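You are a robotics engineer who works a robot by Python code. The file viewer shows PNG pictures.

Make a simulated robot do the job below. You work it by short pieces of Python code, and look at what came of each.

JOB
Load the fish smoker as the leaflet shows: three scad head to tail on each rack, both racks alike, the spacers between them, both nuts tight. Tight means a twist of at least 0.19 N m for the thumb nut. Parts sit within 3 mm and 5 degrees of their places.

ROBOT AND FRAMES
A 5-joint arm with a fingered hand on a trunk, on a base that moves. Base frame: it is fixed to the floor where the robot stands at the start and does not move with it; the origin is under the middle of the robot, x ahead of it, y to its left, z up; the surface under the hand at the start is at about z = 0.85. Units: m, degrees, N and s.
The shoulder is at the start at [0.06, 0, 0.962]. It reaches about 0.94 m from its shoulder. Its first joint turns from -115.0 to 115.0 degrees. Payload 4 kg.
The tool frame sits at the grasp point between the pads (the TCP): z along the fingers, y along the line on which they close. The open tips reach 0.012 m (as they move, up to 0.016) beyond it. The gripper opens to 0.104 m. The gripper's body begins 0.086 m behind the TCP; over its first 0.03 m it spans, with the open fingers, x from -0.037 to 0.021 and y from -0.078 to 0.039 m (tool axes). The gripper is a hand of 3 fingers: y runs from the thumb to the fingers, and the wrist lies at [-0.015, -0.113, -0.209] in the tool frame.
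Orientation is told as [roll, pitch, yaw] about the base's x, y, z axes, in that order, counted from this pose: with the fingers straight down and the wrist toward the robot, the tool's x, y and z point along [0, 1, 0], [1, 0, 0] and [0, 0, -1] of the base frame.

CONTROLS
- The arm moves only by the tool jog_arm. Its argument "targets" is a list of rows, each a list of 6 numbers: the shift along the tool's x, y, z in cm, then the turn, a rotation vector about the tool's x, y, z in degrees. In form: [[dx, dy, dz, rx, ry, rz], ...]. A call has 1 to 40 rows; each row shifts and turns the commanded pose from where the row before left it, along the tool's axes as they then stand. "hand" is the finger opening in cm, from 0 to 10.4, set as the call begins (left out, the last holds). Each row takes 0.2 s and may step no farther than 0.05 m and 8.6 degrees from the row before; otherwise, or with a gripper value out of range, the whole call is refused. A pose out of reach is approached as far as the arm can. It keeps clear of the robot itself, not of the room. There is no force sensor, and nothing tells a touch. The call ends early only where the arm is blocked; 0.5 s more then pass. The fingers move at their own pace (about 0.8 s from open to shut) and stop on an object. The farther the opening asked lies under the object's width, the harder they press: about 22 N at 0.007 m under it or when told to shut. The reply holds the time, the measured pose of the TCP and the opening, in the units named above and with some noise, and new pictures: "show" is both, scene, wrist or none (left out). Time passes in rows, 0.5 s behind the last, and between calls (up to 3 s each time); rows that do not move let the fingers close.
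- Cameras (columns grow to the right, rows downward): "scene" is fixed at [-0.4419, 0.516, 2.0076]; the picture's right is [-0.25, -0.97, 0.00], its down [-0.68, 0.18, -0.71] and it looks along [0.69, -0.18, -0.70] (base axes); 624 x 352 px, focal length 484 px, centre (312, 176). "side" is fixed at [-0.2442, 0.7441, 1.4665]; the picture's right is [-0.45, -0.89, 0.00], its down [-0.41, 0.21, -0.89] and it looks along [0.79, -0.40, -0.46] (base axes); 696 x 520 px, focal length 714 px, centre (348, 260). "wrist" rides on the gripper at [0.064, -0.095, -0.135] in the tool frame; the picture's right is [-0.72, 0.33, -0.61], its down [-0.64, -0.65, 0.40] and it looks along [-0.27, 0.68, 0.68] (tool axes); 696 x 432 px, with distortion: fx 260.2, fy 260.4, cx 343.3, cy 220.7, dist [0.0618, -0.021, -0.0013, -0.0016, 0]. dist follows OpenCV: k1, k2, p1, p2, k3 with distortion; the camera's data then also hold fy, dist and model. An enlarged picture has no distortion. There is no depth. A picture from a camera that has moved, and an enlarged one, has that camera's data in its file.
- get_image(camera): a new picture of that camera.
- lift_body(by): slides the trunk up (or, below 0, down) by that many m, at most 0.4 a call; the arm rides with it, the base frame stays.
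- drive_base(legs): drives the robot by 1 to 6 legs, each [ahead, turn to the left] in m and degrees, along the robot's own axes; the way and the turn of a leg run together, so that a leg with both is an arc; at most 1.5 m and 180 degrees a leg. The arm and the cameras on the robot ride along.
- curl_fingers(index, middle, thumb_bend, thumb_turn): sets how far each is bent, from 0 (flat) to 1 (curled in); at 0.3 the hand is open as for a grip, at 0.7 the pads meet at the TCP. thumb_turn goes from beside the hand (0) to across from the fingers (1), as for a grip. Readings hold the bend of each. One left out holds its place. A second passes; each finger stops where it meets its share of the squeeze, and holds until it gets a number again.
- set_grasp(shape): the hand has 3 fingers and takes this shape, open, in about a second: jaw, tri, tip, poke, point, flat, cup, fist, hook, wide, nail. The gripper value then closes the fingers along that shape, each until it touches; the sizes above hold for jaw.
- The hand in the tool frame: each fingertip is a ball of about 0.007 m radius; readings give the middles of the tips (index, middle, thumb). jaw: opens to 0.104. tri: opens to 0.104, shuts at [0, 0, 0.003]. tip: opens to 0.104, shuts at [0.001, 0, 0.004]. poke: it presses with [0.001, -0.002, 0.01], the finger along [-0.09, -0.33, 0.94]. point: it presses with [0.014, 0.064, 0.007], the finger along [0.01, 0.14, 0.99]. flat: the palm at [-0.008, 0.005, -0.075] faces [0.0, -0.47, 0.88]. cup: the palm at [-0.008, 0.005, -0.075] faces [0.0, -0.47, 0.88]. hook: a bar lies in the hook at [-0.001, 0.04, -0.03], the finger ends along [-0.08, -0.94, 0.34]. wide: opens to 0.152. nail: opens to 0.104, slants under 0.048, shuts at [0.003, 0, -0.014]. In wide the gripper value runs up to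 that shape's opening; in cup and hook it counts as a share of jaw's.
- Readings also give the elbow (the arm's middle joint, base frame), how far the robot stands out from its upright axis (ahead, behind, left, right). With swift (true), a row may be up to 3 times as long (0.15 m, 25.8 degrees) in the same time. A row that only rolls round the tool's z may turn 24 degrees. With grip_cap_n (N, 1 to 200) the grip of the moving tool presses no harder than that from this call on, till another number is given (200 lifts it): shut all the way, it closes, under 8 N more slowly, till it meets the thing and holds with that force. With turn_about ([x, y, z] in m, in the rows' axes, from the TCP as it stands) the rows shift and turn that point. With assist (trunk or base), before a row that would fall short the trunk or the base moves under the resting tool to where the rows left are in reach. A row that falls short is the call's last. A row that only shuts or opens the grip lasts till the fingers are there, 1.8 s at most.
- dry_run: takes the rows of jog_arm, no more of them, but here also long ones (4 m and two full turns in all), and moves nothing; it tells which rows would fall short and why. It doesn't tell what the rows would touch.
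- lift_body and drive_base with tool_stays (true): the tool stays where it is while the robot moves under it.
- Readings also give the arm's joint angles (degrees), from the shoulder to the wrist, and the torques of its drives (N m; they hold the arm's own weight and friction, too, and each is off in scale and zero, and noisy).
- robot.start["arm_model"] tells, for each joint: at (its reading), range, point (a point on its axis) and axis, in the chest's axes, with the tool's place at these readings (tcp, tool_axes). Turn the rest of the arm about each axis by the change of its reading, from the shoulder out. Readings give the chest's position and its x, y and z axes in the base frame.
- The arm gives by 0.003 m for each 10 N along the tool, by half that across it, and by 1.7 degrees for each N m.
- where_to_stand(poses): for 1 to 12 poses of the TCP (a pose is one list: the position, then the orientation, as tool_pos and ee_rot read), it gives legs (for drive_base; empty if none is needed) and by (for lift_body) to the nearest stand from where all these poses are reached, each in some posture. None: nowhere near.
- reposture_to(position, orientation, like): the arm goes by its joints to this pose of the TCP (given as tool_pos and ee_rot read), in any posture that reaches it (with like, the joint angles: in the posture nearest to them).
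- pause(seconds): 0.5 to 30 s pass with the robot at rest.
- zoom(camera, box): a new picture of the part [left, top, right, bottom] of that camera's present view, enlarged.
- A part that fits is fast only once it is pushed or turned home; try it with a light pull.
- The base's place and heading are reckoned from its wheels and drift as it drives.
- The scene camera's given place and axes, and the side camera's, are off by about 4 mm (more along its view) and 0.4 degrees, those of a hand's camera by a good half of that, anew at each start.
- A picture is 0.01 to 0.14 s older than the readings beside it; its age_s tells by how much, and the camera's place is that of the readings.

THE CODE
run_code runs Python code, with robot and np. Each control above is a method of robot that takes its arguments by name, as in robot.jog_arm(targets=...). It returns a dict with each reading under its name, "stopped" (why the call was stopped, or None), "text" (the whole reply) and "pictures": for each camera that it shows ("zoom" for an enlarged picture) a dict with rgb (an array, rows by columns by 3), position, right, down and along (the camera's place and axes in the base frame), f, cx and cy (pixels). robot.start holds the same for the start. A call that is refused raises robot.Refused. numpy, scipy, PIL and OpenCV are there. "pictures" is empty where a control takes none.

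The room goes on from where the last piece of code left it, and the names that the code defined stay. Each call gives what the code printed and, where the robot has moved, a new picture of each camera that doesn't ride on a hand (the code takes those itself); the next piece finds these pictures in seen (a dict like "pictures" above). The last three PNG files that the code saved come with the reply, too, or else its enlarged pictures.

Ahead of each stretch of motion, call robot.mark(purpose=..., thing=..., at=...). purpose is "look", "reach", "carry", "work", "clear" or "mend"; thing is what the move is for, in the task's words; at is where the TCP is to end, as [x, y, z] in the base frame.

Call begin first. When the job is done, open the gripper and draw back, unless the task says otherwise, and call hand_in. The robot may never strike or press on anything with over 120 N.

Request:
begin()

```text
The code runs in /workdir/runs/start0.
time_s: 0.0
tool_pos: [0.6841, 0.0192, 1.2017]
ee_rot: [0.1, 0.0, 0.1]
width: 0.1035
shape: jaw
bend: [0.3, 0.3, 0.3, 0.97]
fingertips: [[0.0062, 0.0578, 0.0038], [-0.011, 0.0591, 0.0037], [0.0004, -0.0586, 0.0025]]
joint angles: [-0.3, 28.9, 0.0, 38.4, 0.0, 75.6, 0.3]
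joint torques: [-0.08, -15.6, -0.69, -5.73, 0.02, -0.55, 0.04]
elbow: [0.2572, 0.0028, 1.2431]
trunk travel left (down, up): [-0.475, 0.515]
robot x, y, heading: [-0.0001, -0.0022, -0.0]
stands out: [0.759, 0.286, 0.326, 0.326]
chest position: [0.0005, 0.0012, 0.9629]
chest axes: [[1.0, 0.0, 0.0], [0.0, 1.0, -0.0001], [0.0, 0.0001, 1.0]]
at 0 s; pictures: scene, side
```

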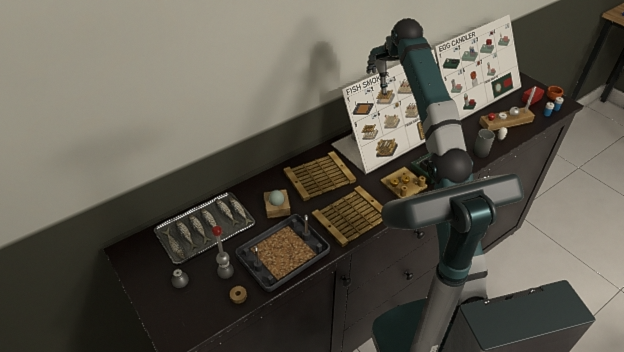

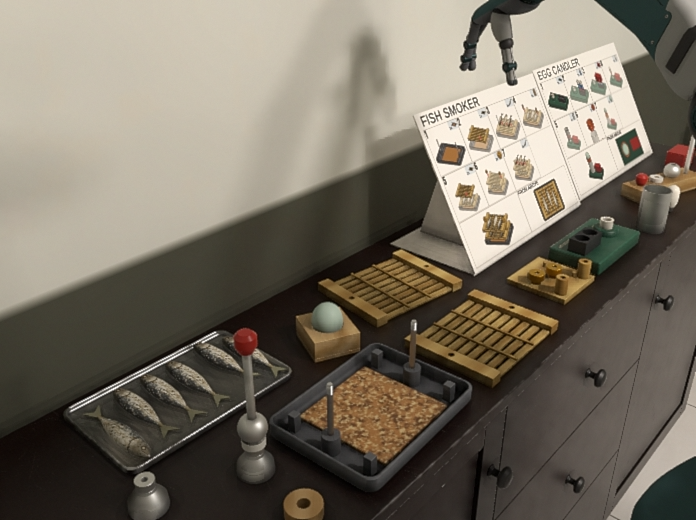

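```python
from PIL import Image
print(robot.start.keys())
print(robot.start['arm_model'])
def sv(p,name):
    Image.fromarray(np.asarray(p['rgb']).astype(np.uint8)).save(name)
r=robot.zoom(camera='side',box=[410,85,590,275]); sv(r['pictures']['zoom'],'a.png'); print(r['text']); print({k:v for k,v in r['pictures']['zoom'].items() if k!='rgb'}, r['pictures']['zoom']['rgb'].shape)
r=robot.zoom(camera='side',box=[495,205,645,315]); sv(r['pictures']['zoom'],'b.png')
r=robot.get_image(camera='wrist'); sv(r['pictures']['wrist'],'c.png'); print({k:v for k,v in r['pictures']['wrist'].items() if k!='rgb'})
```

```text
dict_keys(['stopped', 'text', 'time_s', 'tool_pos', 'ee_rot', 'width', 'shape', 'bend', 'fingertips', 'joint angles', 'joint torques', 'elbow', 'trunk travel left (down, up)', 'robot x, y, heading', 'stands out', 'chest position', 'chest axes', 'pictures', 'arm_model'])
{'at': [-0.32, 28.92, 0.0, 38.43, 0.0, 75.65, 0.26], 'range': [[-112.0, 112.0], [-18.0, 155.0], [0.0, 0.0], [2.0, 147.0], [0.0, 0.0], [-115.0, 115.0], [-172.0, 172.0]], 'point': [[0.06, -0.0001, -0.0999], [0.06, -0.0001, 0.0001], [0.1092, 0.0002, 0.0892], [0.2568, 0.001, 0.279], [0.3471, 0.0015, 0.3572], [0.5697, 0.0028, 0.4501], [0.6118, 0.003, 0.3942]], 'axis': [[0.0, 0.0001, -1.0], [-0.0057, 1.0, 0.0001], [0.0, 0.0, 0.0], [-0.0057, 1.0, 0.0001], [0.0, 0.0, 0.0], [-0.0057, 1.0, 0.0001], [0.6019, 0.0035, -0.7986]], 'slides': [False, False, False, False, False, False, False], 'tcp': [0.6831, 0.0187, 0.2409], 'tool_axes': [[-0.002, 1.0, 0.0029], [1.0, 0.002, 0.0001], [0.0001, 0.0029, -1.0]]}
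2.74 times; it has an f, cx and cy of its own
{'position': array([-0.2442,  0.7441,  1.4665]), 'right': array([-0.4538, -0.8911,  0.    ]), 'down': array([-0.4123,  0.21  , -0.8865]), 'along': array([ 0.79  , -0.4023, -0.4627]), 'f': 1955.0, 'cx': -68.0, 'cy': 478.9, 'age_s': 0.087} (520, 696, 3)
{'position': array([0.5885, 0.0816, 1.3377]), 'right': array([ 0.3287, -0.72  ,  0.6112]), 'down': array([-0.6507, -0.6417, -0.4059]), 'along': array([ 0.6845, -0.2643, -0.6794]), 'f': 260.2, 'cx': 343.3, 'cy': 220.7, 'fy': 260.4, 'dist': array([ 0.0618, -0.021 , -0.0013, -0.0016,  0.    ]), 'model': 'radial', 'age_s': 0.074}
at 0 s; pictures: a.png, b.png, c.png
```

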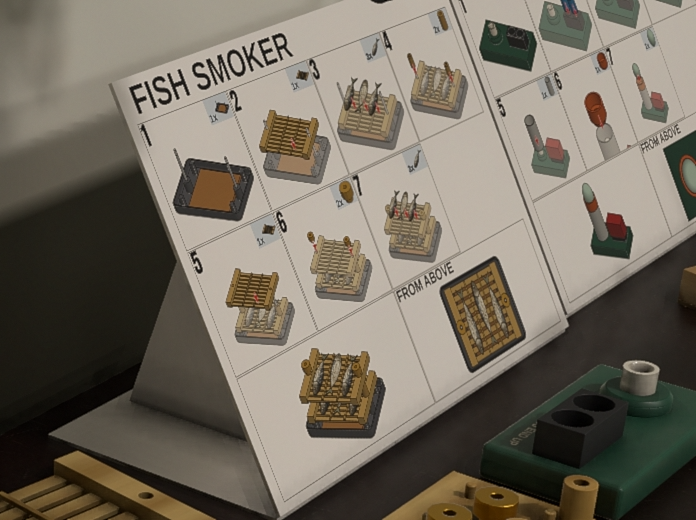

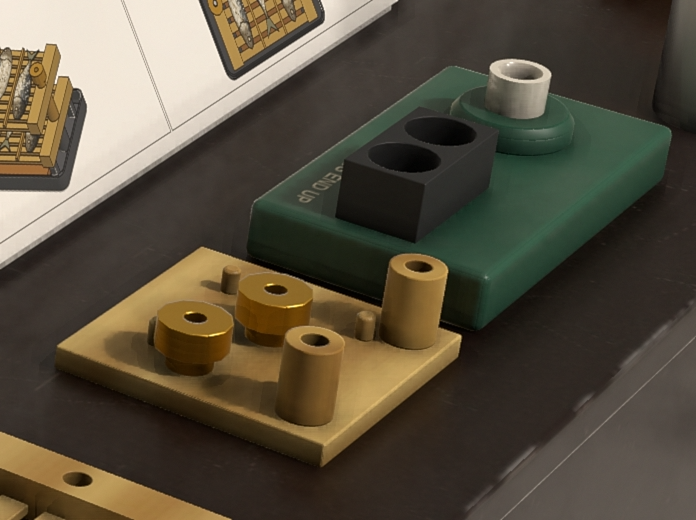

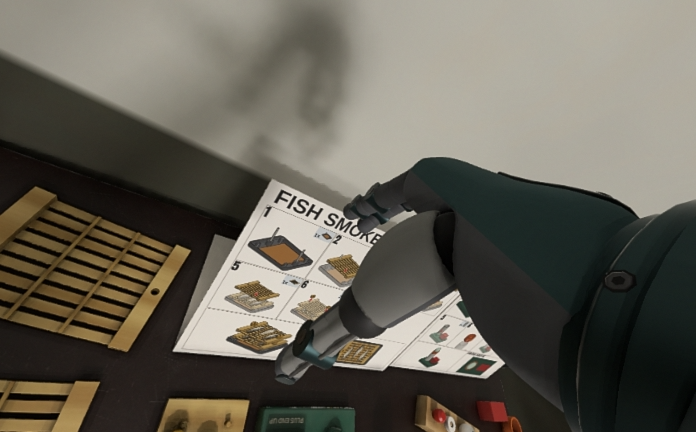

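```python
def Z(cam,box,name):
    r=robot.zoom(camera=cam,box=box); p=r['pictures']['zoom']; sv(p,name); return p
Z('side',[420,105,500,170],'a.png');Z('side',[485,85,565,150],'b.png');Z('side',[445,145,545,220],'c.png')
```

```text
at 0 s; pictures: a.png, b.png, c.png
```

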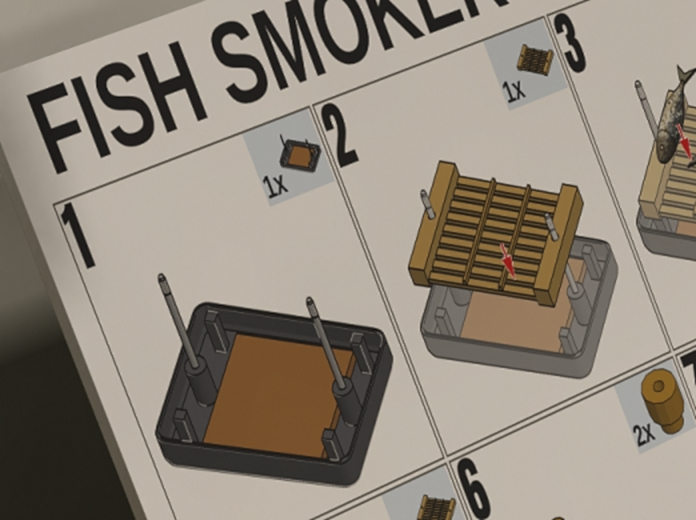

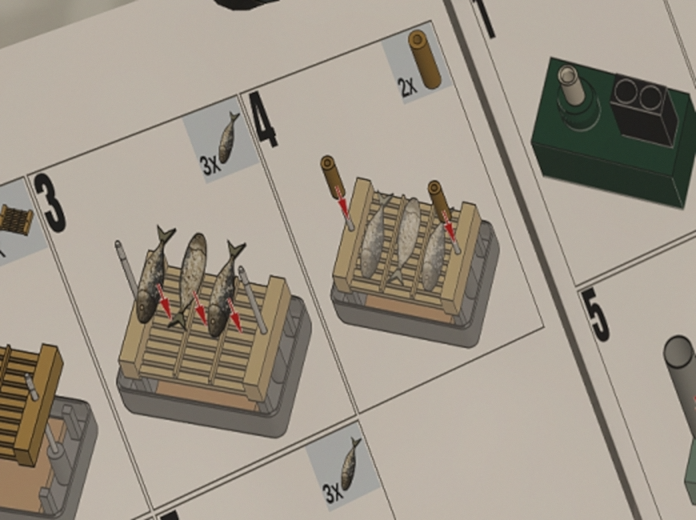

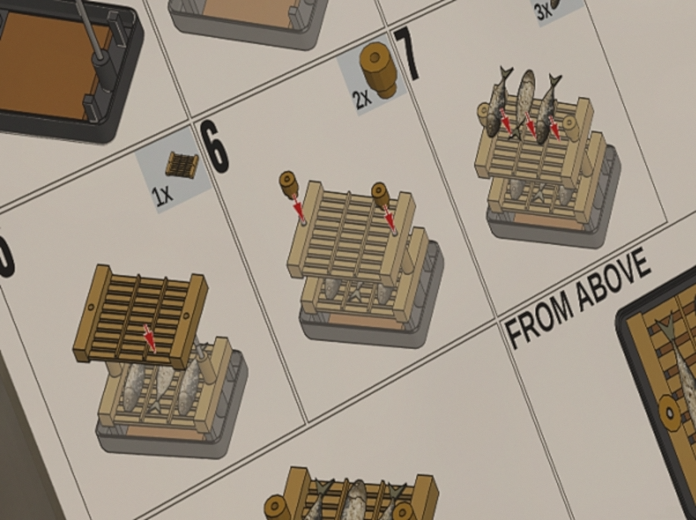

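```python
Z('side',[515,170,585,230],'a.png');Z('side',[465,200,535,255],'b.png');Z('scene',[335,65,445,175],'c.png')
```

```text
at 0 s; pictures: a.png, b.png, c.png
```

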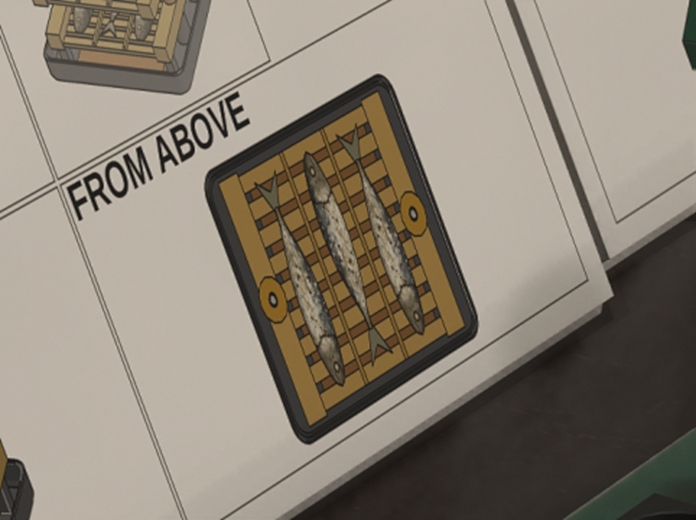

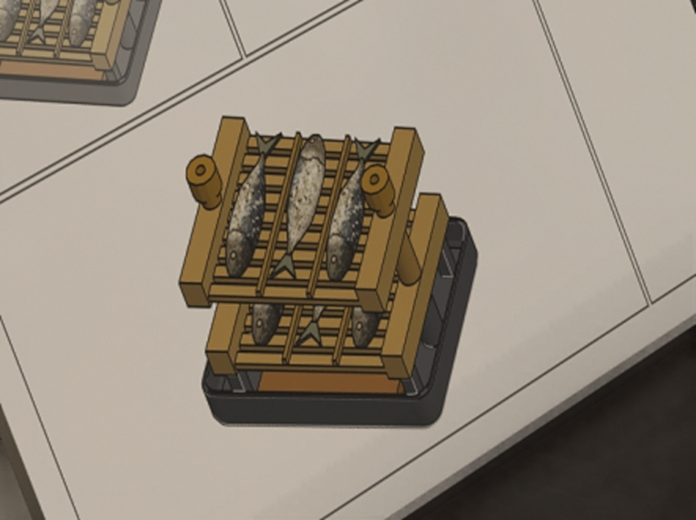

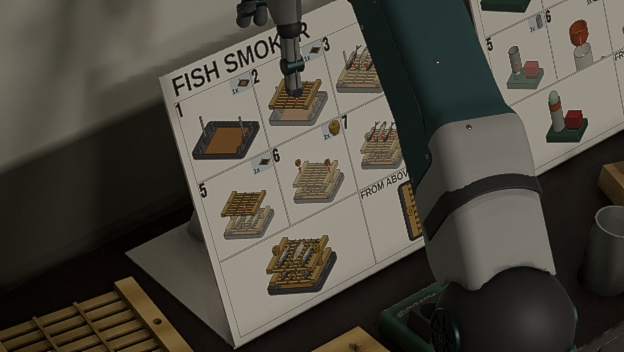

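```python
Z('side',[255,305,485,500],'a.png');Z('side',[305,235,570,400],'b.png');Z('side',[55,315,305,490],'c.png')
```

```text
at 0 s; pictures: a.png, b.png, c.png
```

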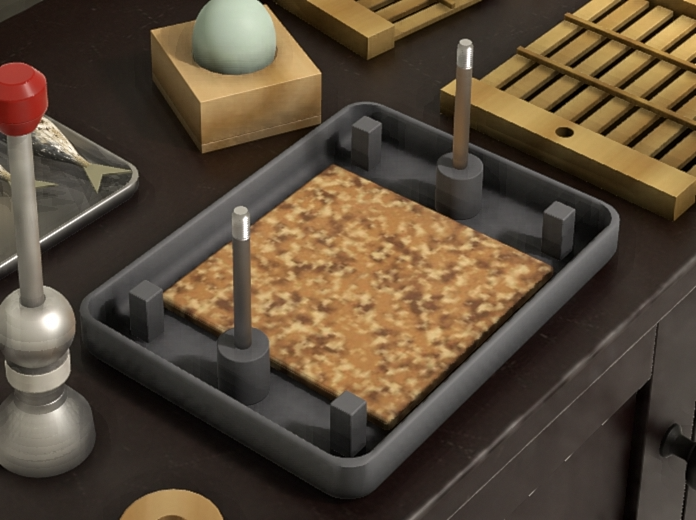

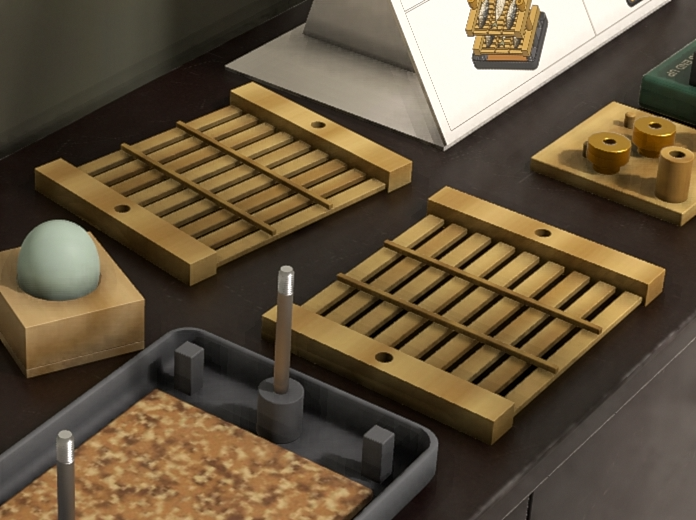

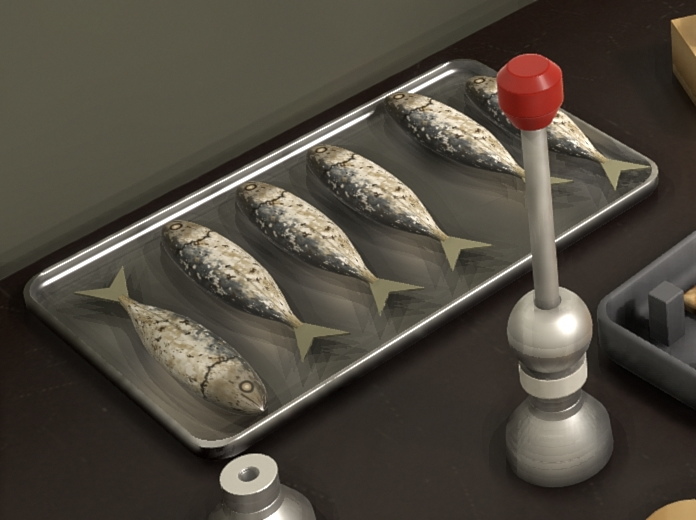

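```python
Z('scene',[215,205,355,295],'a.png');Z('scene',[275,145,440,250],'b.png');Z('scene',[140,185,275,270],'c.png')
```

```text
at 0 s; pictures: a.png, b.png, c.png
```

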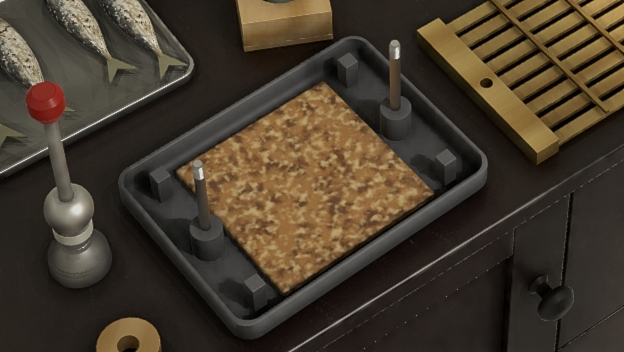

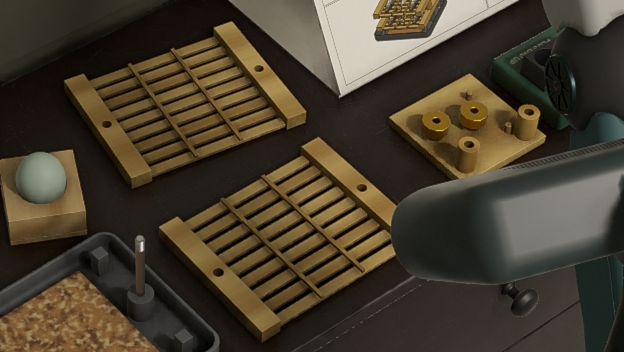

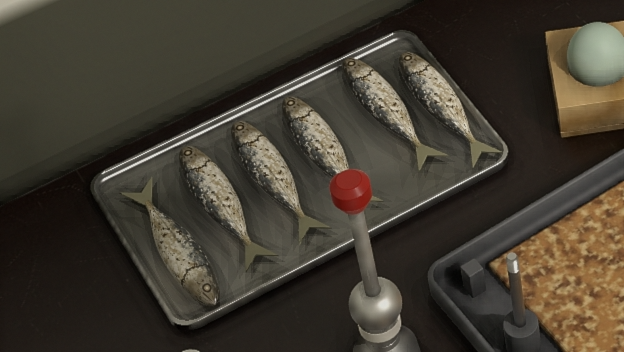

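```python
import cv2, pickle
from scipy.spatial.transform import Rotation as Rot
from scipy.optimize import least_squares
np.set_printoptions(precision=4,suppress=True,linewidth=160)
def camR(p): 
    R=np.array([p['right'],p['down'],p['along']],float).T
    u,s,vt=np.linalg.svd(R); return u@vt
def norm_xy(p,uv):
    uv=np.array(uv,float)
    if 'dist' in p and p['dist'] is not None:
        K=np.array([[p['f'],0,p['cx']],[0,p['fy'],p['cy']],[0,0,1]])
        return cv2.undistortPointsIter(uv.reshape(1,1,2),K,np.array(p['dist'],float),None,None,(3,50,1e-9)).ravel()
    return np.array([(uv[0]-p['cx'])/p['f'],(uv[1]-p['cy'])/p['f']])
def ray(p,uv):
    xy=norm_xy(p,uv); d=camR(p)@np.array([xy[0],xy[1],1]); return np.array(p['position'],float),d/np.linalg.norm(d)
def onz(p,uv,z):
    o,d=ray(p,uv); return o+d*(z-o[2])/d[2]
def tri(*obs):
    A=np.zeros((3,3));b=np.zeros(3);rs=[ray(p,uv) for p,uv in obs]
    for o,d in rs:
        M=np.eye(3)-np.outer(d,d);A+=M;b+=M@o
    X=np.linalg.solve(A,b)
    return X,[round(1000*np.linalg.norm(np.cross(X-o,d)),1) for o,d in rs]
def proj(p,X):
    X=np.atleast_2d(np.array(X,float)); c=(X-p['position'])@camR(p)
    if 'dist' in p and p['dist'] is not None:
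        K=np.array([[p['f'],0,p['cx']],[0,p['fy'],p['cy']],[0,0,1]])
        return cv2.projectPoints(c,np.zeros(3),np.zeros(3),K,np.array(p['dist'],float))[0].reshape(-1,2)
    return np.c_[c[:,0]/c[:,2]*p['f']+p['cx'],c[:,1]/c[:,2]*p['f']+p['cy']]
S1=Z('side',[255,305,485,500],'t.png');S2=Z('side',[305,235,570,400],'t.png');S3=Z('side',[55,315,305,490],'t.png');S4=Z('side',[495,205,645,315],'t.png')
C1=Z('scene',[215,205,355,295],'t.png');C2=Z('scene',[275,145,440,250],'t.png');C3=Z('scene',[140,185,275,270],'t.png')
W0=robot.get_image(camera='wrist')['pictures']['wrist']
pts={'rodL':((S1,(240,209)),(C1,(197,162))),'rodR':((S1,(465,42)),(C1,(395,42))),
'bossL':((S1,(243,344)),(C1,(205,227))),'bossR':((S1,(460,166)),(C1,(395,108))),
'postLf':((S1,(146,290)),(C1,(160,177))),'postLn':((S1,(348,401)),(C1,(255,283))),'postRf':((S1,(367,124)),(C1,(347,61))),'postRn':((S1,(559,210)),(C1,(446,157))),
'rackF_L':((S2,(122,208)),(C2,(107,124))),'rackF_R':((S2,(318,124)),(C2,(259,68))),'rackN_L':((S2,(384,357)),(C2,(218,272))),'rackN_R':((S2,(542,233)),(C2,(361,187))),
'nut1':((S4,(195,317)),(C2,(436,120))),'nut2':((S4,(275,289)),(C2,(473,110))),'sp1':((S4,(315,339)),(C2,(470,144))),'sp2':((S4,(419,265)),(C2,(529,112))),
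'red':((S3,(530,70)),(C3,(350,180))),
'eye1':((S3,(247,386)),(C3,(207,287))),'eye2':((S3,(176,227)),(C3,(187,153))),'eye3':((S3,(250,187)),(C3,(240,127))),'eye4':((S3,(320,150)),(C3,(290,103))),'eye5':((S3,(399,97)),(C3,(352,63))),'eye6':((S3,(478,81)),(C3,(409,58))),
}
for k,v in pts.items(): print(k,*tri(*v))
import os; os.remove('t.png')
```

```text
rodL [0.3616 0.4622 0.9588] [np.float64(2.8), np.float64(2.8)]
rodR [0.4324 0.3042 0.9589] [np.float64(2.9), np.float64(2.9)]
bossL [0.3593 0.4628 0.8854] [np.float64(3.0), np.float64(3.0)]
bossR [0.4295 0.3055 0.8861] [np.float64(3.1), np.float64(3.1)]
postLf [0.4115 0.4873 0.8862] [np.float64(2.2), np.float64(2.2)]
postLn [0.3049 0.4378 0.8855] [np.float64(2.2), np.float64(2.2)]
postRf [0.4837 0.33   0.8861] [np.float64(3.1), np.float64(3.1)]
postRn [0.3761 0.2804 0.8856] [np.float64(2.8), np.float64(2.8)]
rackF_L [0.6565 0.282  0.8704] [np.float64(3.3), np.float64(3.3)]
rackF_R [0.6936 0.1141 0.8721] [np.float64(3.6), np.float64(3.6)]
rackN_L [0.4459 0.2291 0.873 ] [np.float64(3.4), np.float64(3.4)]
rackN_R [0.5111 0.0695 0.873 ] [np.float64(3.7), np.float64(3.7)]
nut1 [ 0.5639 -0.0251  0.8876] [np.float64(3.7), np.float64(3.7)]
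nut2 [ 0.5664 -0.0647  0.8887] [np.float64(4.0), np.float64(4.0)]
sp1 [ 0.5179 -0.0399  0.897 ] [np.float64(3.2), np.float64(3.2)]
sp2 [ 0.5417 -0.1106  0.8989] [np.float64(3.4), np.float64(3.4)]
red [0.3783 0.5528 1.0435] [np.float64(2.5), np.float64(2.5)]
eye1 [0.4569 0.6666 0.8681] [np.float64(3.0), np.float64(3.0)]
eye2 [0.5834 0.6725 0.8683] [np.float64(3.3), np.float64(3.3)]
eye3 [0.5999 0.633  0.8676] [np.float64(3.1), np.float64(3.1)]
eye4 [0.6128 0.5944 0.8693] [np.float64(3.2), np.float64(3.2)]
eye5 [0.6431 0.5443 0.868 ] [np.float64(3.3), np.float64(3.3)]
eye6 [0.6378 0.5017 0.8681] [np.float64(2.6), np.float64(2.6)]
at 0 s; pictures: 021_zoom.png, 022_zoom.png, 023_zoom.png
```

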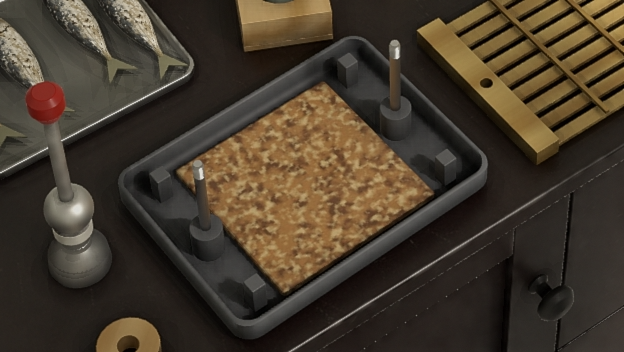

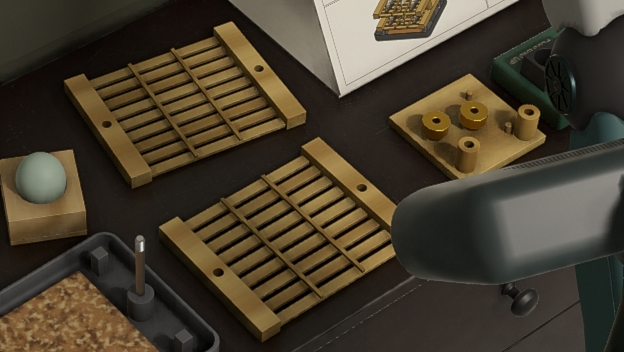

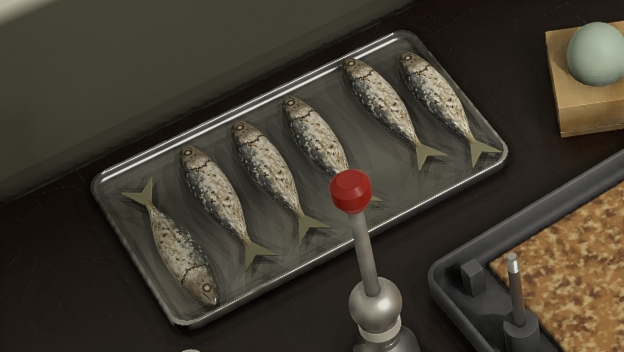

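```python
import time
H1=Z('side',[440,0,560,90],'a.png');H2=Z('scene',[340,15,450,110],'b.png')
SC=robot.get_image(camera='scene')['pictures']['scene']; SD=robot.get_image(camera='side')['pictures']['side']
Image.fromarray(SC['rgb']).resize((1248,704),Image.LANCZOS).point(lambda v:int(255*(v/255)**0.55)).save('c.png')
for n,uv in dict(farleft=(103,247),leftedge=(157,351),frontR=(583,106),front1=(235,327),front2=(380,232),backR=(521,73)).items(): print(n,onz(SC,uv,0.853))
```

```text
farleft [0.5572 0.8959 0.853 ]
leftedge [0.1883 0.7509 0.853 ]
frontR [ 0.8051 -0.9233  0.853 ]
front1 [0.2039 0.5539 0.853 ]
front2 [0.4047 0.0826 0.853 ]
backR [ 1.08   -0.8153  0.853 ]
at 0 s; pictures: a.png, b.png, c.png
```

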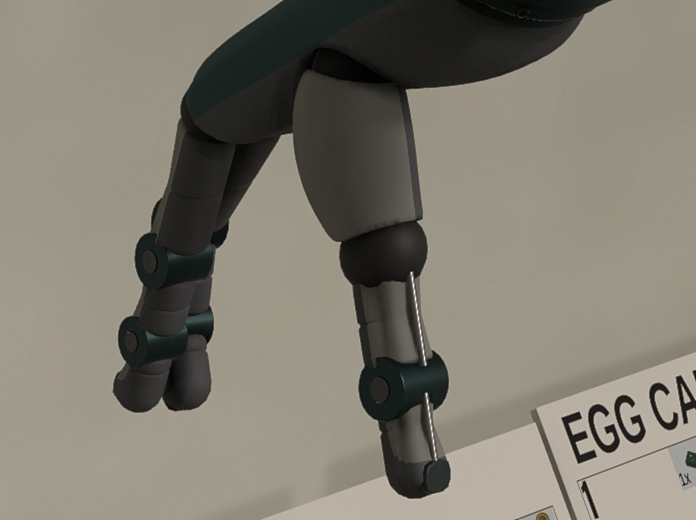

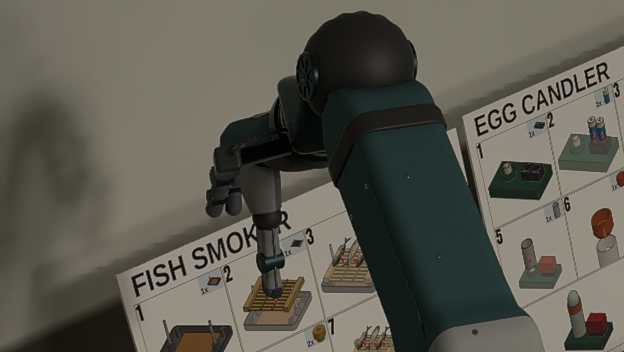

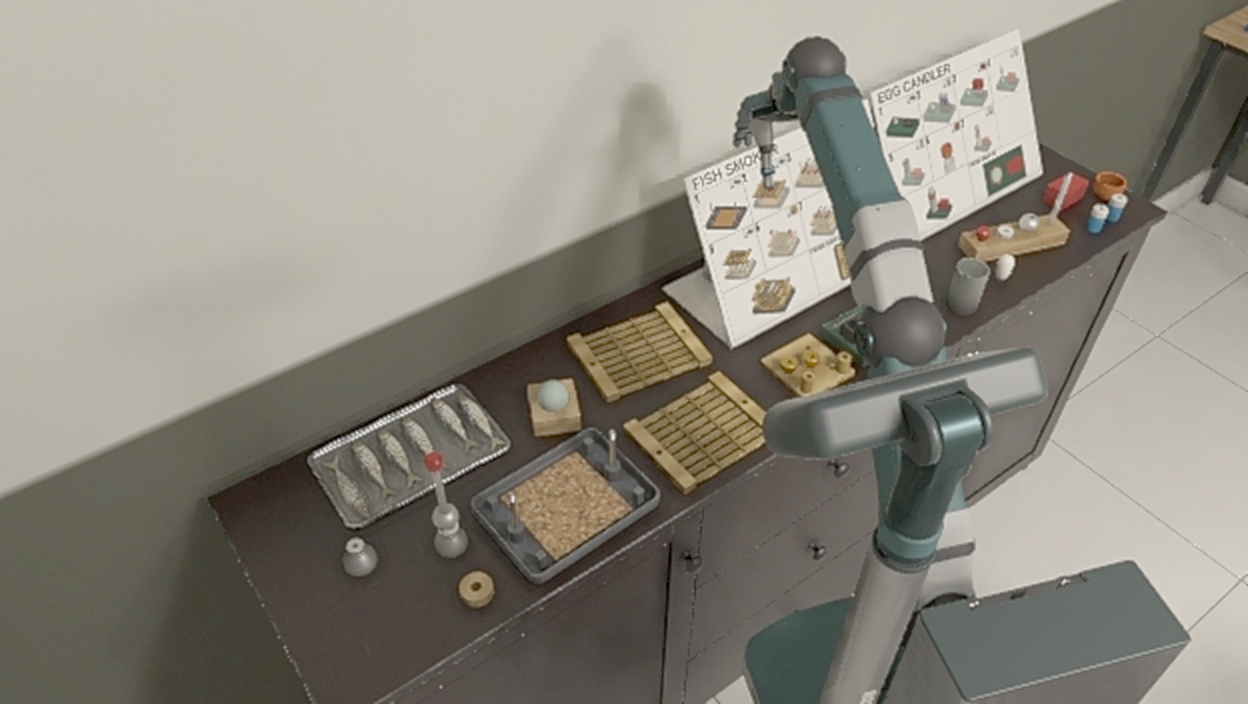

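```python
def ZC(cam,c,name=None,k=6.0):
    w,h=(696,520) if cam=='side' else ((624,352) if cam=='scene' else (696,432))
    box=[c[0]-w/k/2,c[1]-h/k/2,c[0]+w/k/2,c[1]+h/k/2]
    dx=max(0,-box[0])-max(0,box[2]-w); dy=max(0,-box[1])-max(0,box[3]-h)
    box=[int(round(v)) for v in (box[0]+dx,box[1]+dy,box[2]+dx,box[3]+dy)]
    p=robot.zoom(camera=cam,box=box)['pictures']['zoom']; p['cam']=cam
    if name: sv(p,name)
    return p
F1=ZC('side',(128,430),'a.png');F2=ZC('side',(190,385),'b.png');N1=ZC('side',(555,280),'c.png')
```

```text
at 0 s; pictures: a.png, b.png, c.png
```

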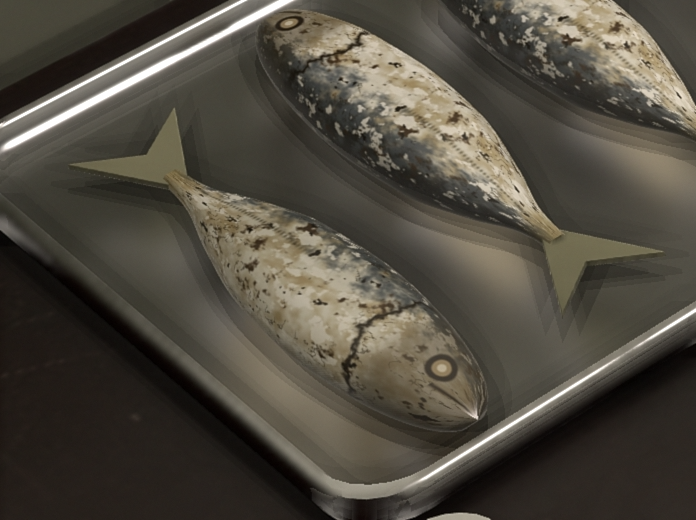

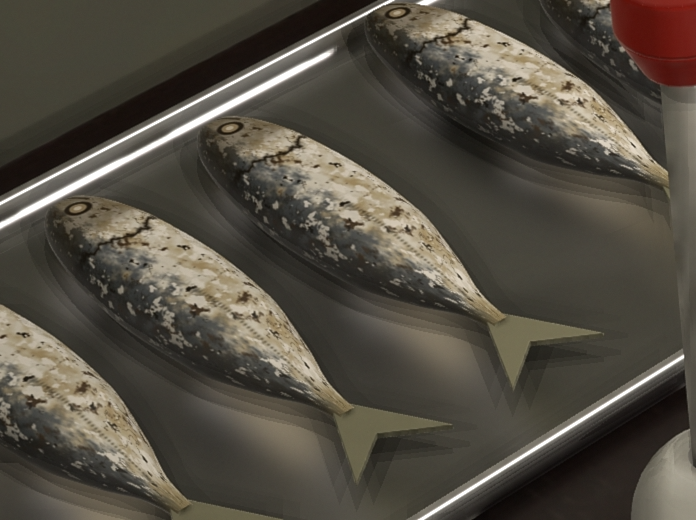

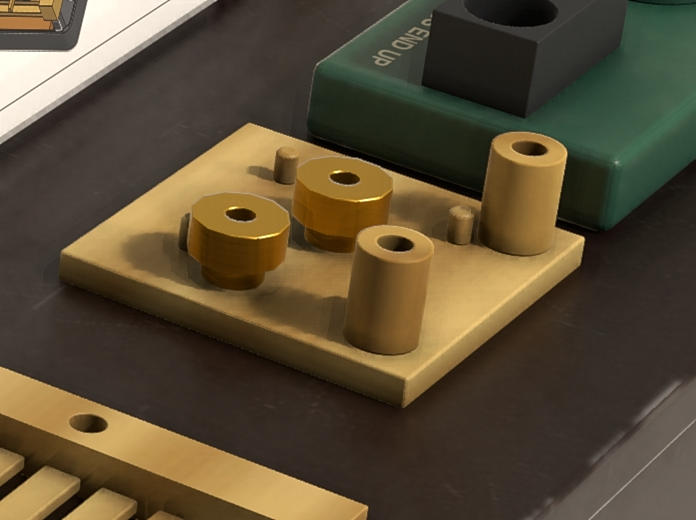

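```python
G1=ZC('scene',(190,238),'a.png');G2=ZC('scene',(225,212),'b.png');G3=ZC('scene',(400,182),'c.png')
```

```text
at 0 s; pictures: a.png, b.png, c.png
```

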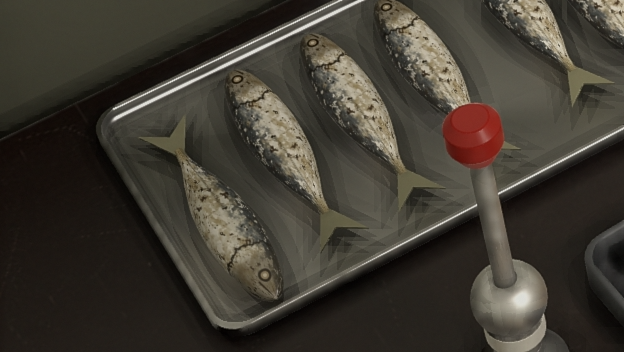

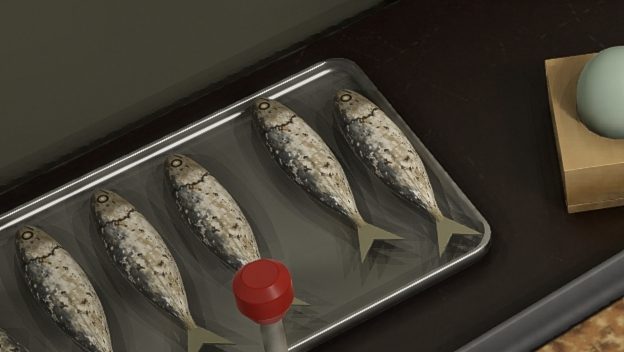

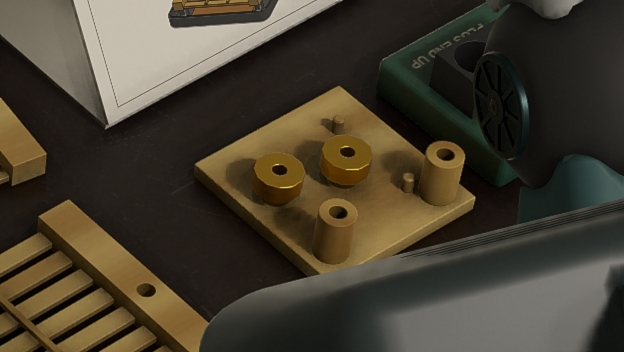

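```python
R1=ZC('side',(455,350),'a.png');R2=ZC('side',(505,320),'b.png');R3=ZC('scene',(352,213),'c.png')
```

```text
at 0 s; pictures: a.png, b.png, c.png
```

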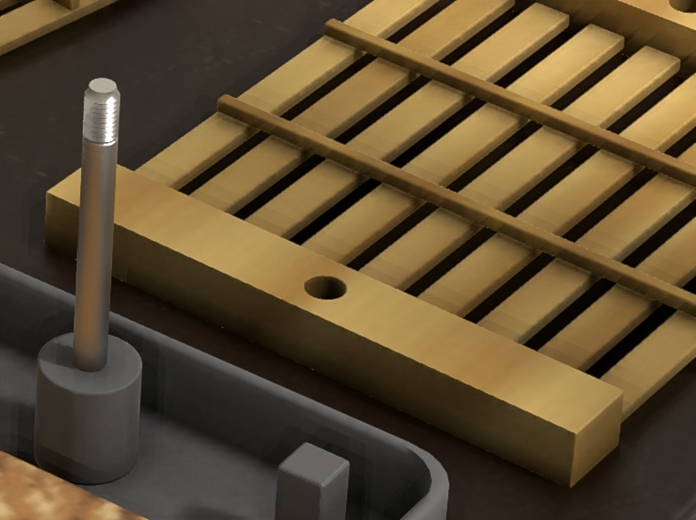

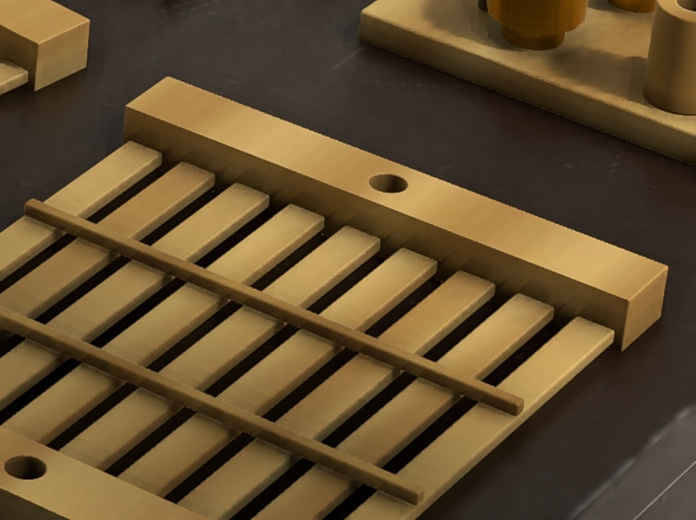

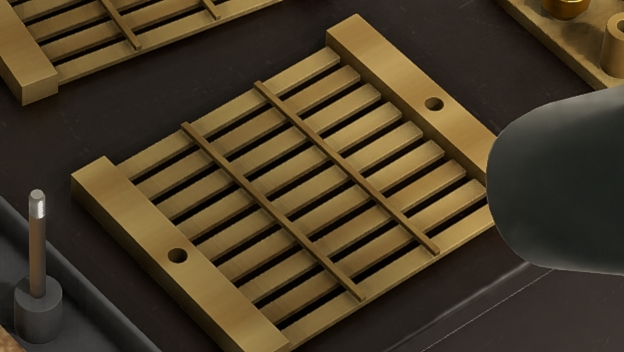

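```python
Q1=ZC('side',(390,288),'a.png',k=4.5);Q2=ZC('scene',(320,177),'b.png');Q3=ZC('wrist',(100,270),'c.png',k=2.4)
print({k:v for k,v in Q3.items() if k!='rgb'})
```

```text
{'position': array([0.5885, 0.0816, 1.3377]), 'right': array([ 0.3287, -0.72  ,  0.6112]), 'down': array([-0.6507, -0.6417, -0.4059]), 'along': array([ 0.6845, -0.2643, -0.6794]), 'f': 636.5, 'cx': 812.8, 'cy': 98.9, 'age_s': 0.074, 'cam': 'wrist'}
at 0 s; pictures: a.png, b.png, c.png
```

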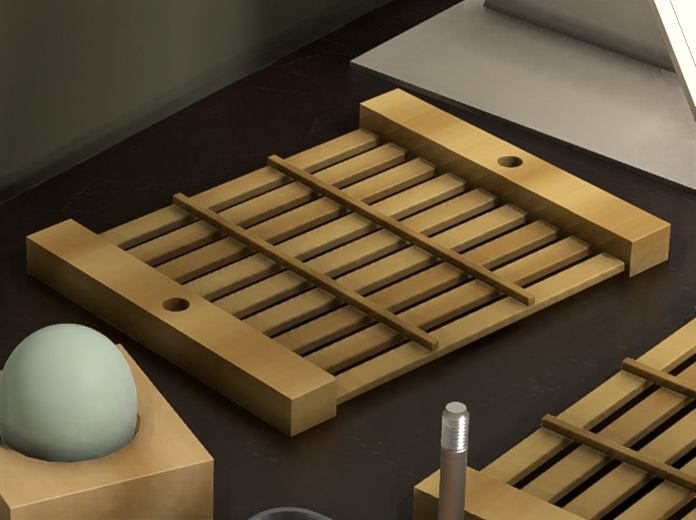

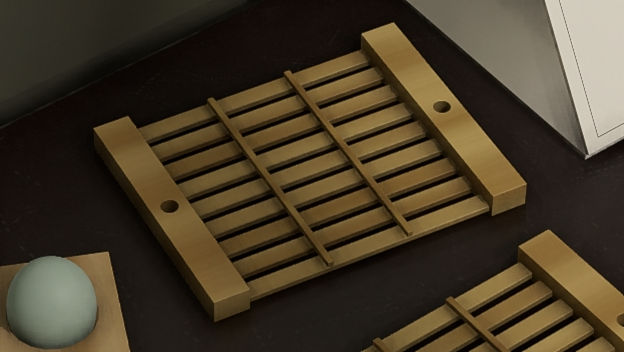

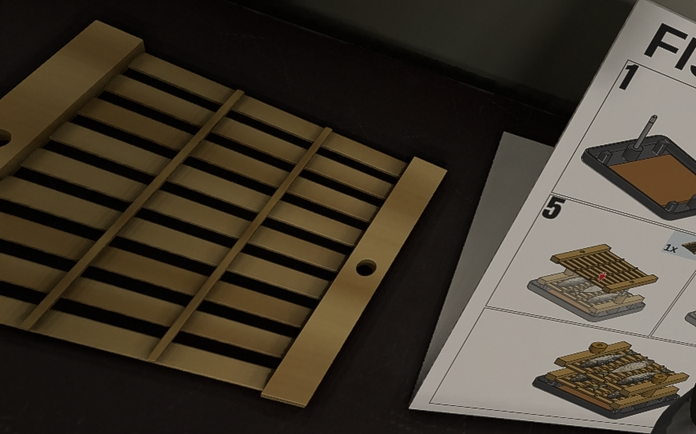

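```python
H2=ZC('scene',(385,80),'a.png');H3=ZC('wrist',(350,290),'b.png',k=1.9);Q4=ZC('wrist',(290,290),'c.png',k=2.0)
print(robot.start['tool_pos'],robot.start['ee_rot'],robot.start['fingertips'])
```

```text
[0.6841, 0.0192, 1.2017] [0.1, 0.0, 0.1] [[0.0062, 0.0578, 0.0038], [-0.011, 0.0591, 0.0037], [0.0004, -0.0586, 0.0025]]
at 0 s; pictures: a.png, b.png, c.png
```

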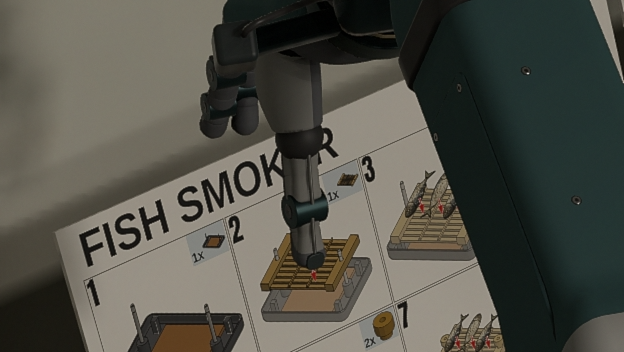

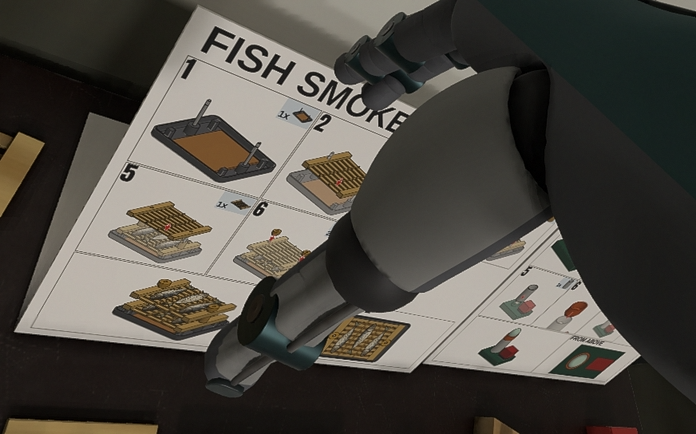

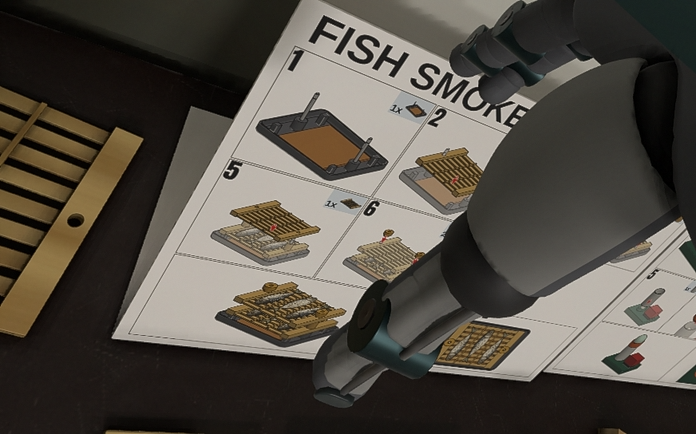

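```python
for p in (S1,S2,S3,S4,H1,SD): p['cam']='side'
for p in (C1,C2,C3,SC): p['cam']='scene'
W0['cam']='wrist'
R0=np.array([[0,1,0],[1,0,0],[0,0,-1.]]).T
def Rtool(rpy): return Rot.from_euler('xyz',rpy,degrees=True).as_matrix()@R0
def rpy_of(R): return Rot.from_matrix(R@R0.T).as_euler('xyz',degrees=True)
CAL={'side':np.zeros(6),'scene':np.zeros(6),'wrist':np.zeros(6)}
def corr(p,cal=None):
    d=(cal or CAL)[p['cam']]; R=camR(p); q=dict(p)
    q['position']=np.array(p['position'])+R@d[:3]; R2=R@Rot.from_rotvec(d[3:]).as_matrix()
    q['right'],q['down'],q['along']=R2.T; return q
def Rz(a): return Rot.from_euler('z',a,degrees=True).as_matrix()
free={
'nut1':[(N1,(240,214)),(G3,(280,170))],'nut2':[(N1,(344,178)),(G3,(347,152))],'sp1':[(N1,(395,243)),(G3,(339,212))],'sp2':[(N1,(529,148)),(G3,(446,154))],
'b1':[(N1,(61,252)),(G3,(195,164))],'b2':[(N1,(248,123)),(G3,(339,86))],'b3':[(N1,(585,237)),(G3,(475,196))],
'f1a':[(F1,(69,165)),(G1,(139,138))],'f1b':[(F1,(175,108)),(G1,(186,116))],'f1n':[(F1,(146,155)),(G1,(169,137))],'f1nose':[(F1,(477,418)),(G1,(276,300))],'f1e':[(F1,(441,368)),(G1,(264,274))],
'f2e':[(F1,(289,23)),(G1,(236,79))],'f2a':[(F1,(662,252)),(G1,(367,227))],'f2b':[(F1,(565,310)),(G1,(323,246))],'f2n':[(F1,(587,261)),(G1,(336,227))],
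'f3e':[(F2,(79,208)),(G1,(312,42))],'f3a':[(F2,(452,424)),(G1,(442,187))],'f3b':[(F2,(357,483)),(G1,(400,208))],'f3n':[(F2,(377,434)),(G1,(412,187))],
'f4e':[(F2,(230,129)),(G2,(175,162))],'f5e':[(F2,(398,13)),(G2,(263,106))],
'rodR':[(R1,(102,85)),(R3,(36,194)),(Q1,(455,408))],
'leafTL':[(H3,(199,5)),(H2,(55,232))],'leafBL':[(H3,(14,331)),(Q2,(586,157)),(G3,(107,128))],'standC':[(Q3,(503,132)),(Q1,(350,62))],
}
# rack model: local a (depth, away), b (left), c (up from table)
def rackpt(n,g):
    L,Wd,Hh,hs=g  # half length, rail width, rail height, half hole spacing
    s=1 if n[0]=='L' else -1
    if n[1]=='h': return np.array([0,s*hs,Hh])
    a=L if n[1]=='f' else -L
    b=s*hs+(Wd/2 if n[2]=='l' else -Wd/2)
    return np.array([a,b,0 if n.endswith('0') else Hh])
rackobs={'N':[('Lh',R1,(325,287)),('Lfl',R1,(46,191)),('Lnl',R1,(574,433)),('Lnr',R1,(622,391)),('Lnl0',R1,(570,488)),
('Rh',R2,(388,183)),('Rfl',R2,(124,106)),('Rfr',R2,(168,76)),('Rnl',R2,(627,301)),('Rnr',R2,(668,265)),('Rnl0',R2,(622,351)),
('Lh',R3,(177,255)),('Lfl',R3,(70,175)),('Lfr',R3,(104,156)),('Rh',R3,(434,104)),('Rfl',R3,(326,30)),('Rfr',R3,(358,13))],
'F':[('Lh',Q1,(176,304)),('Lfl',Q1,(26,236)),('Lfr',Q1,(71,219)),('Lnl',Q1,(291,400)),('Lnr',Q1,(336,378)),('Lnl0',Q1,(291,437)),('Rh',Q1,(510,161)),('Rfl',Q1,(360,103)),('Rfr',Q1,(397,88)),('Rnl',Q1,(632,242)),('Rnr',Q1,(670,224)),('Rnl0',Q1,(629,277)),
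('Lh',Q2,(169,206)),('Lfl',Q2,(93,129)),('Lfr',Q2,(127,116)),('Lnl',Q2,(213,304)),('Lnr',Q2,(249,289)),('Lnl0',Q2,(215,322)),('Rh',Q2,(442,107)),('Rfl',Q2,(362,34)),('Rfr',Q2,(393,22)),('Rnl',Q2,(493,197)),('Rnr',Q2,(526,184)),
('Rh',Q3,(366,267)),('Rfl',Q3,(414,156)),('Rfr',Q3,(447,169)),('Rnl',Q3,(262,394)),('Rnr',Q3,(305,404)),('Lfl',Q3,(96,19)),('Lfr',Q3,(143,40))]}
T0=np.array(robot.start['tool_pos']);RT0=Rtool(robot.start['ee_rot']);ft=np.array(robot.start['fingertips'])
known=[(T0+RT0@ft[0],H1,(138,387),3),(T0+RT0@ft[1],H1,(187,385),3),(T0+RT0@ft[2],H1,(414,468),3),(T0+RT0@ft[0],H2,(213,125),2),(T0+RT0@ft[1],H2,(245,122),2),(T0+RT0@ft[2],H2,(309,252),2),
(T0+RT0@ft[0],H3,(351,68),2),(T0+RT0@ft[1],H3,(376,95),2),(T0+RT0@ft[2],H3,(231,368),4)]
names=list(free)
x0=np.r_[np.zeros(18),0.855,0.075,0.02,0.016,0.086,0.4785,0.149,22,0.675,0.198,12.5,np.concatenate([tri(*free[n])[0] for n in names])]
def unpack(x): return {'side':x[:6],'scene':x[6:12],'wrist':x[12:18]}
def res(x):
    cal=unpack(x);r=[];cache={}
    def P(p,X):
        if id(p) not in cache: cache[id(p)]=corr(p,cal)
        return proj(cache[id(p)],X)[0]
    for k,s in (('side',1),('scene',1),('wrist',.6)): r+=list(cal[k]/(s*np.array([.003,.003,.005,.005,.005,.005])))
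    for j,k in enumerate('NF'):
        c=x[23+3*j:26+3*j];Rr=Rz(c[2])
        for n,p,uv in rackobs[k]: r+=list(P(p,np.r_[c[:2],x[18]]+Rr@rackpt(n,x[19:23]))-uv)
    for i,n in enumerate(names):
        for p,uv in free[n]: r+=list(P(p,x[29+3*i:32+3*i])-uv)
    for X,p,uv,s in known: r+=list((P(p,X)-uv)/s)
    return np.array(r)
sol=least_squares(res,x0,x_scale='jac');x=sol.x
print('rms',np.sqrt(np.mean(sol.fun[18:]**2)),np.abs(sol.fun[18:]).max());CAL=unpack(x.copy())
cov=np.linalg.inv(sol.jac.T@sol.jac);sd=np.sqrt(np.diag(cov))
for k in CAL: print(k,CAL[k][:3]*1000,np.degrees(CAL[k][3:]))
print('table',x[18],sd[18],'rack',x[19:23],'N',x[23:26],sd[23:26],'F',x[26:29])
PT={n:x[29+3*i:32+3*i] for i,n in enumerate(names)}
for n in PT: print(n,PT[n])
print(sol.fun[-18:])
```

```text
rms 0.5750405390397569 1.9883782588470211
side [0.2119 0.9059 3.2752] [ 0.0045 -0.0774  0.1351]
scene [ 0.7627 -1.4117 -0.3263] [-0.1652  0.1675  0.0262]
wrist [-0.2447 -0.7289  2.4111] [-0.126  -0.0498  0.0231]
table 0.8485356467577418 0.0012945107841633653 rack [0.0757 0.0216 0.0155 0.0869] N [ 0.484   0.1435 21.9491] [0.001  0.0008 0.1037] F [ 0.6797  0.1939 12.8516]
nut1 [ 0.5708 -0.0331  0.8777]
nut2 [ 0.5738 -0.0739  0.878 ]
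sp1 [ 0.5244 -0.0472  0.8874]
sp2 [ 0.5504 -0.1208  0.8875]
b1 [0.6053 0.0011 0.857 ]
b2 [ 0.6438 -0.1009  0.8574]
b3 [ 0.5415 -0.1397  0.8578]
f1a [0.562  0.7215 0.8614]
f1b [0.5695 0.6979 0.8627]
f1n [0.5584 0.7063 0.8611]
f1nose [0.4435 0.6615 0.8622]
f1e [0.4571 0.6652 0.8658]
f2e [0.583  0.6704 0.8668]
f2a [0.4771 0.6152 0.8607]
f2b [0.4739 0.6371 0.8563]
f2n [0.4806 0.6301 0.8614]
f3e [0.5987 0.6309 0.8664]
f3a [0.49   0.5762 0.8627]
f3b [0.4873 0.5984 0.857 ]
f3n [0.4954 0.5912 0.8615]
f4e [0.6144 0.5918 0.8656]
f5e [0.6415 0.5429 0.8669]
rodR [0.4349 0.3014 0.9534]
leafTL [0.7909 0.0906 1.1127]
leafBL [0.6513 0.0368 0.8509]
standC [0.8282 0.1073 0.8511]
[ 1.1836  0.696   0.2932 -1.0751  0.3939  0.1318  0.3247  0.8126 -0.1139 -0.7801 -1.1649 -0.0196 -1.3186  1.0516  0.9297 -0.5102  0.021  -1.9884]
at 0 s; pictures: none, as the robot has not moved
```

```python
ANG=22.15
U=np.array([np.cos(np.radians(ANG)),np.sin(np.radians(ANG)),0]);V=np.array([-U[1],U[0],0]);EZ=np.array([0,0,1.])
def uv_(X): X=np.asarray(X); return np.array([X[:2]@U[:2],X[:2]@V[:2]]+list(X[2:]))
def xy_(u,v,z=0): return u*U+v*V+z*EZ
def ortho(p,c,z,half=(0.1,0.1),res=0.0003,ang=ANG,grid=0.01,gam=0.7,cor=True):
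    # picture up = along 'ang', left = its left normal
    q=corr(p) if cor else p; a=np.radians(ang);e1=np.array([np.cos(a),np.sin(a),0]);e2=np.array([-e1[1],e1[0],0])
    nu,nv=int(2*half[0]/res),int(2*half[1]/res)
    A,B=np.meshgrid(half[0]-(np.arange(nu))*res,half[1]-(np.arange(nv))*res,indexing='ij')
    X=np.array([c[0],c[1],z])+A[...,None]*e1+B[...,None]*e2
    m=proj(q,X.reshape(-1,3)).reshape(nu,nv,2).astype(np.float32)
    im=cv2.remap(np.ascontiguousarray(p['rgb']),m[...,0],m[...,1],cv2.INTER_CUBIC)
    im=(255*(im/255.)**gam).astype(np.uint8)
    if grid:
        for g in np.arange(-30,31)*grid:
            i=int(round((half[0]-g)/res));j=int(round((half[1]-g)/res))
            col=(255,0,0) if abs(g)<1e-9 else (0,255,255)
            if 0<=i<nu: im[i,::6]=col; cv2.putText(im,'%d'%round(g*1000),(2,i-2),0,0.33,(255,255,0),1)
            if 0<=j<nv: im[::6,j]=col; cv2.putText(im,'%d'%round(g*1000),(j+2,10),0,0.33,(255,255,0),1)
    return im
def svi(im,name): Image.fromarray(im).save(name)
c=xy_(0.72,0.33)
svi(ortho(C3,c,0.861,(0.1,0.17),0.00035,grid=0.02),'a.png');svi(ortho(S3,c,0.861,(0.1,0.17),0.00035,grid=0.02),'b.png')
svi(ortho(C2,[0.484,0.1435],0.8535,(0.1,0.12),0.0003,ang=21.95),'c.png')
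```

```text
at 0 s; pictures: a.png, b.png, c.png
```

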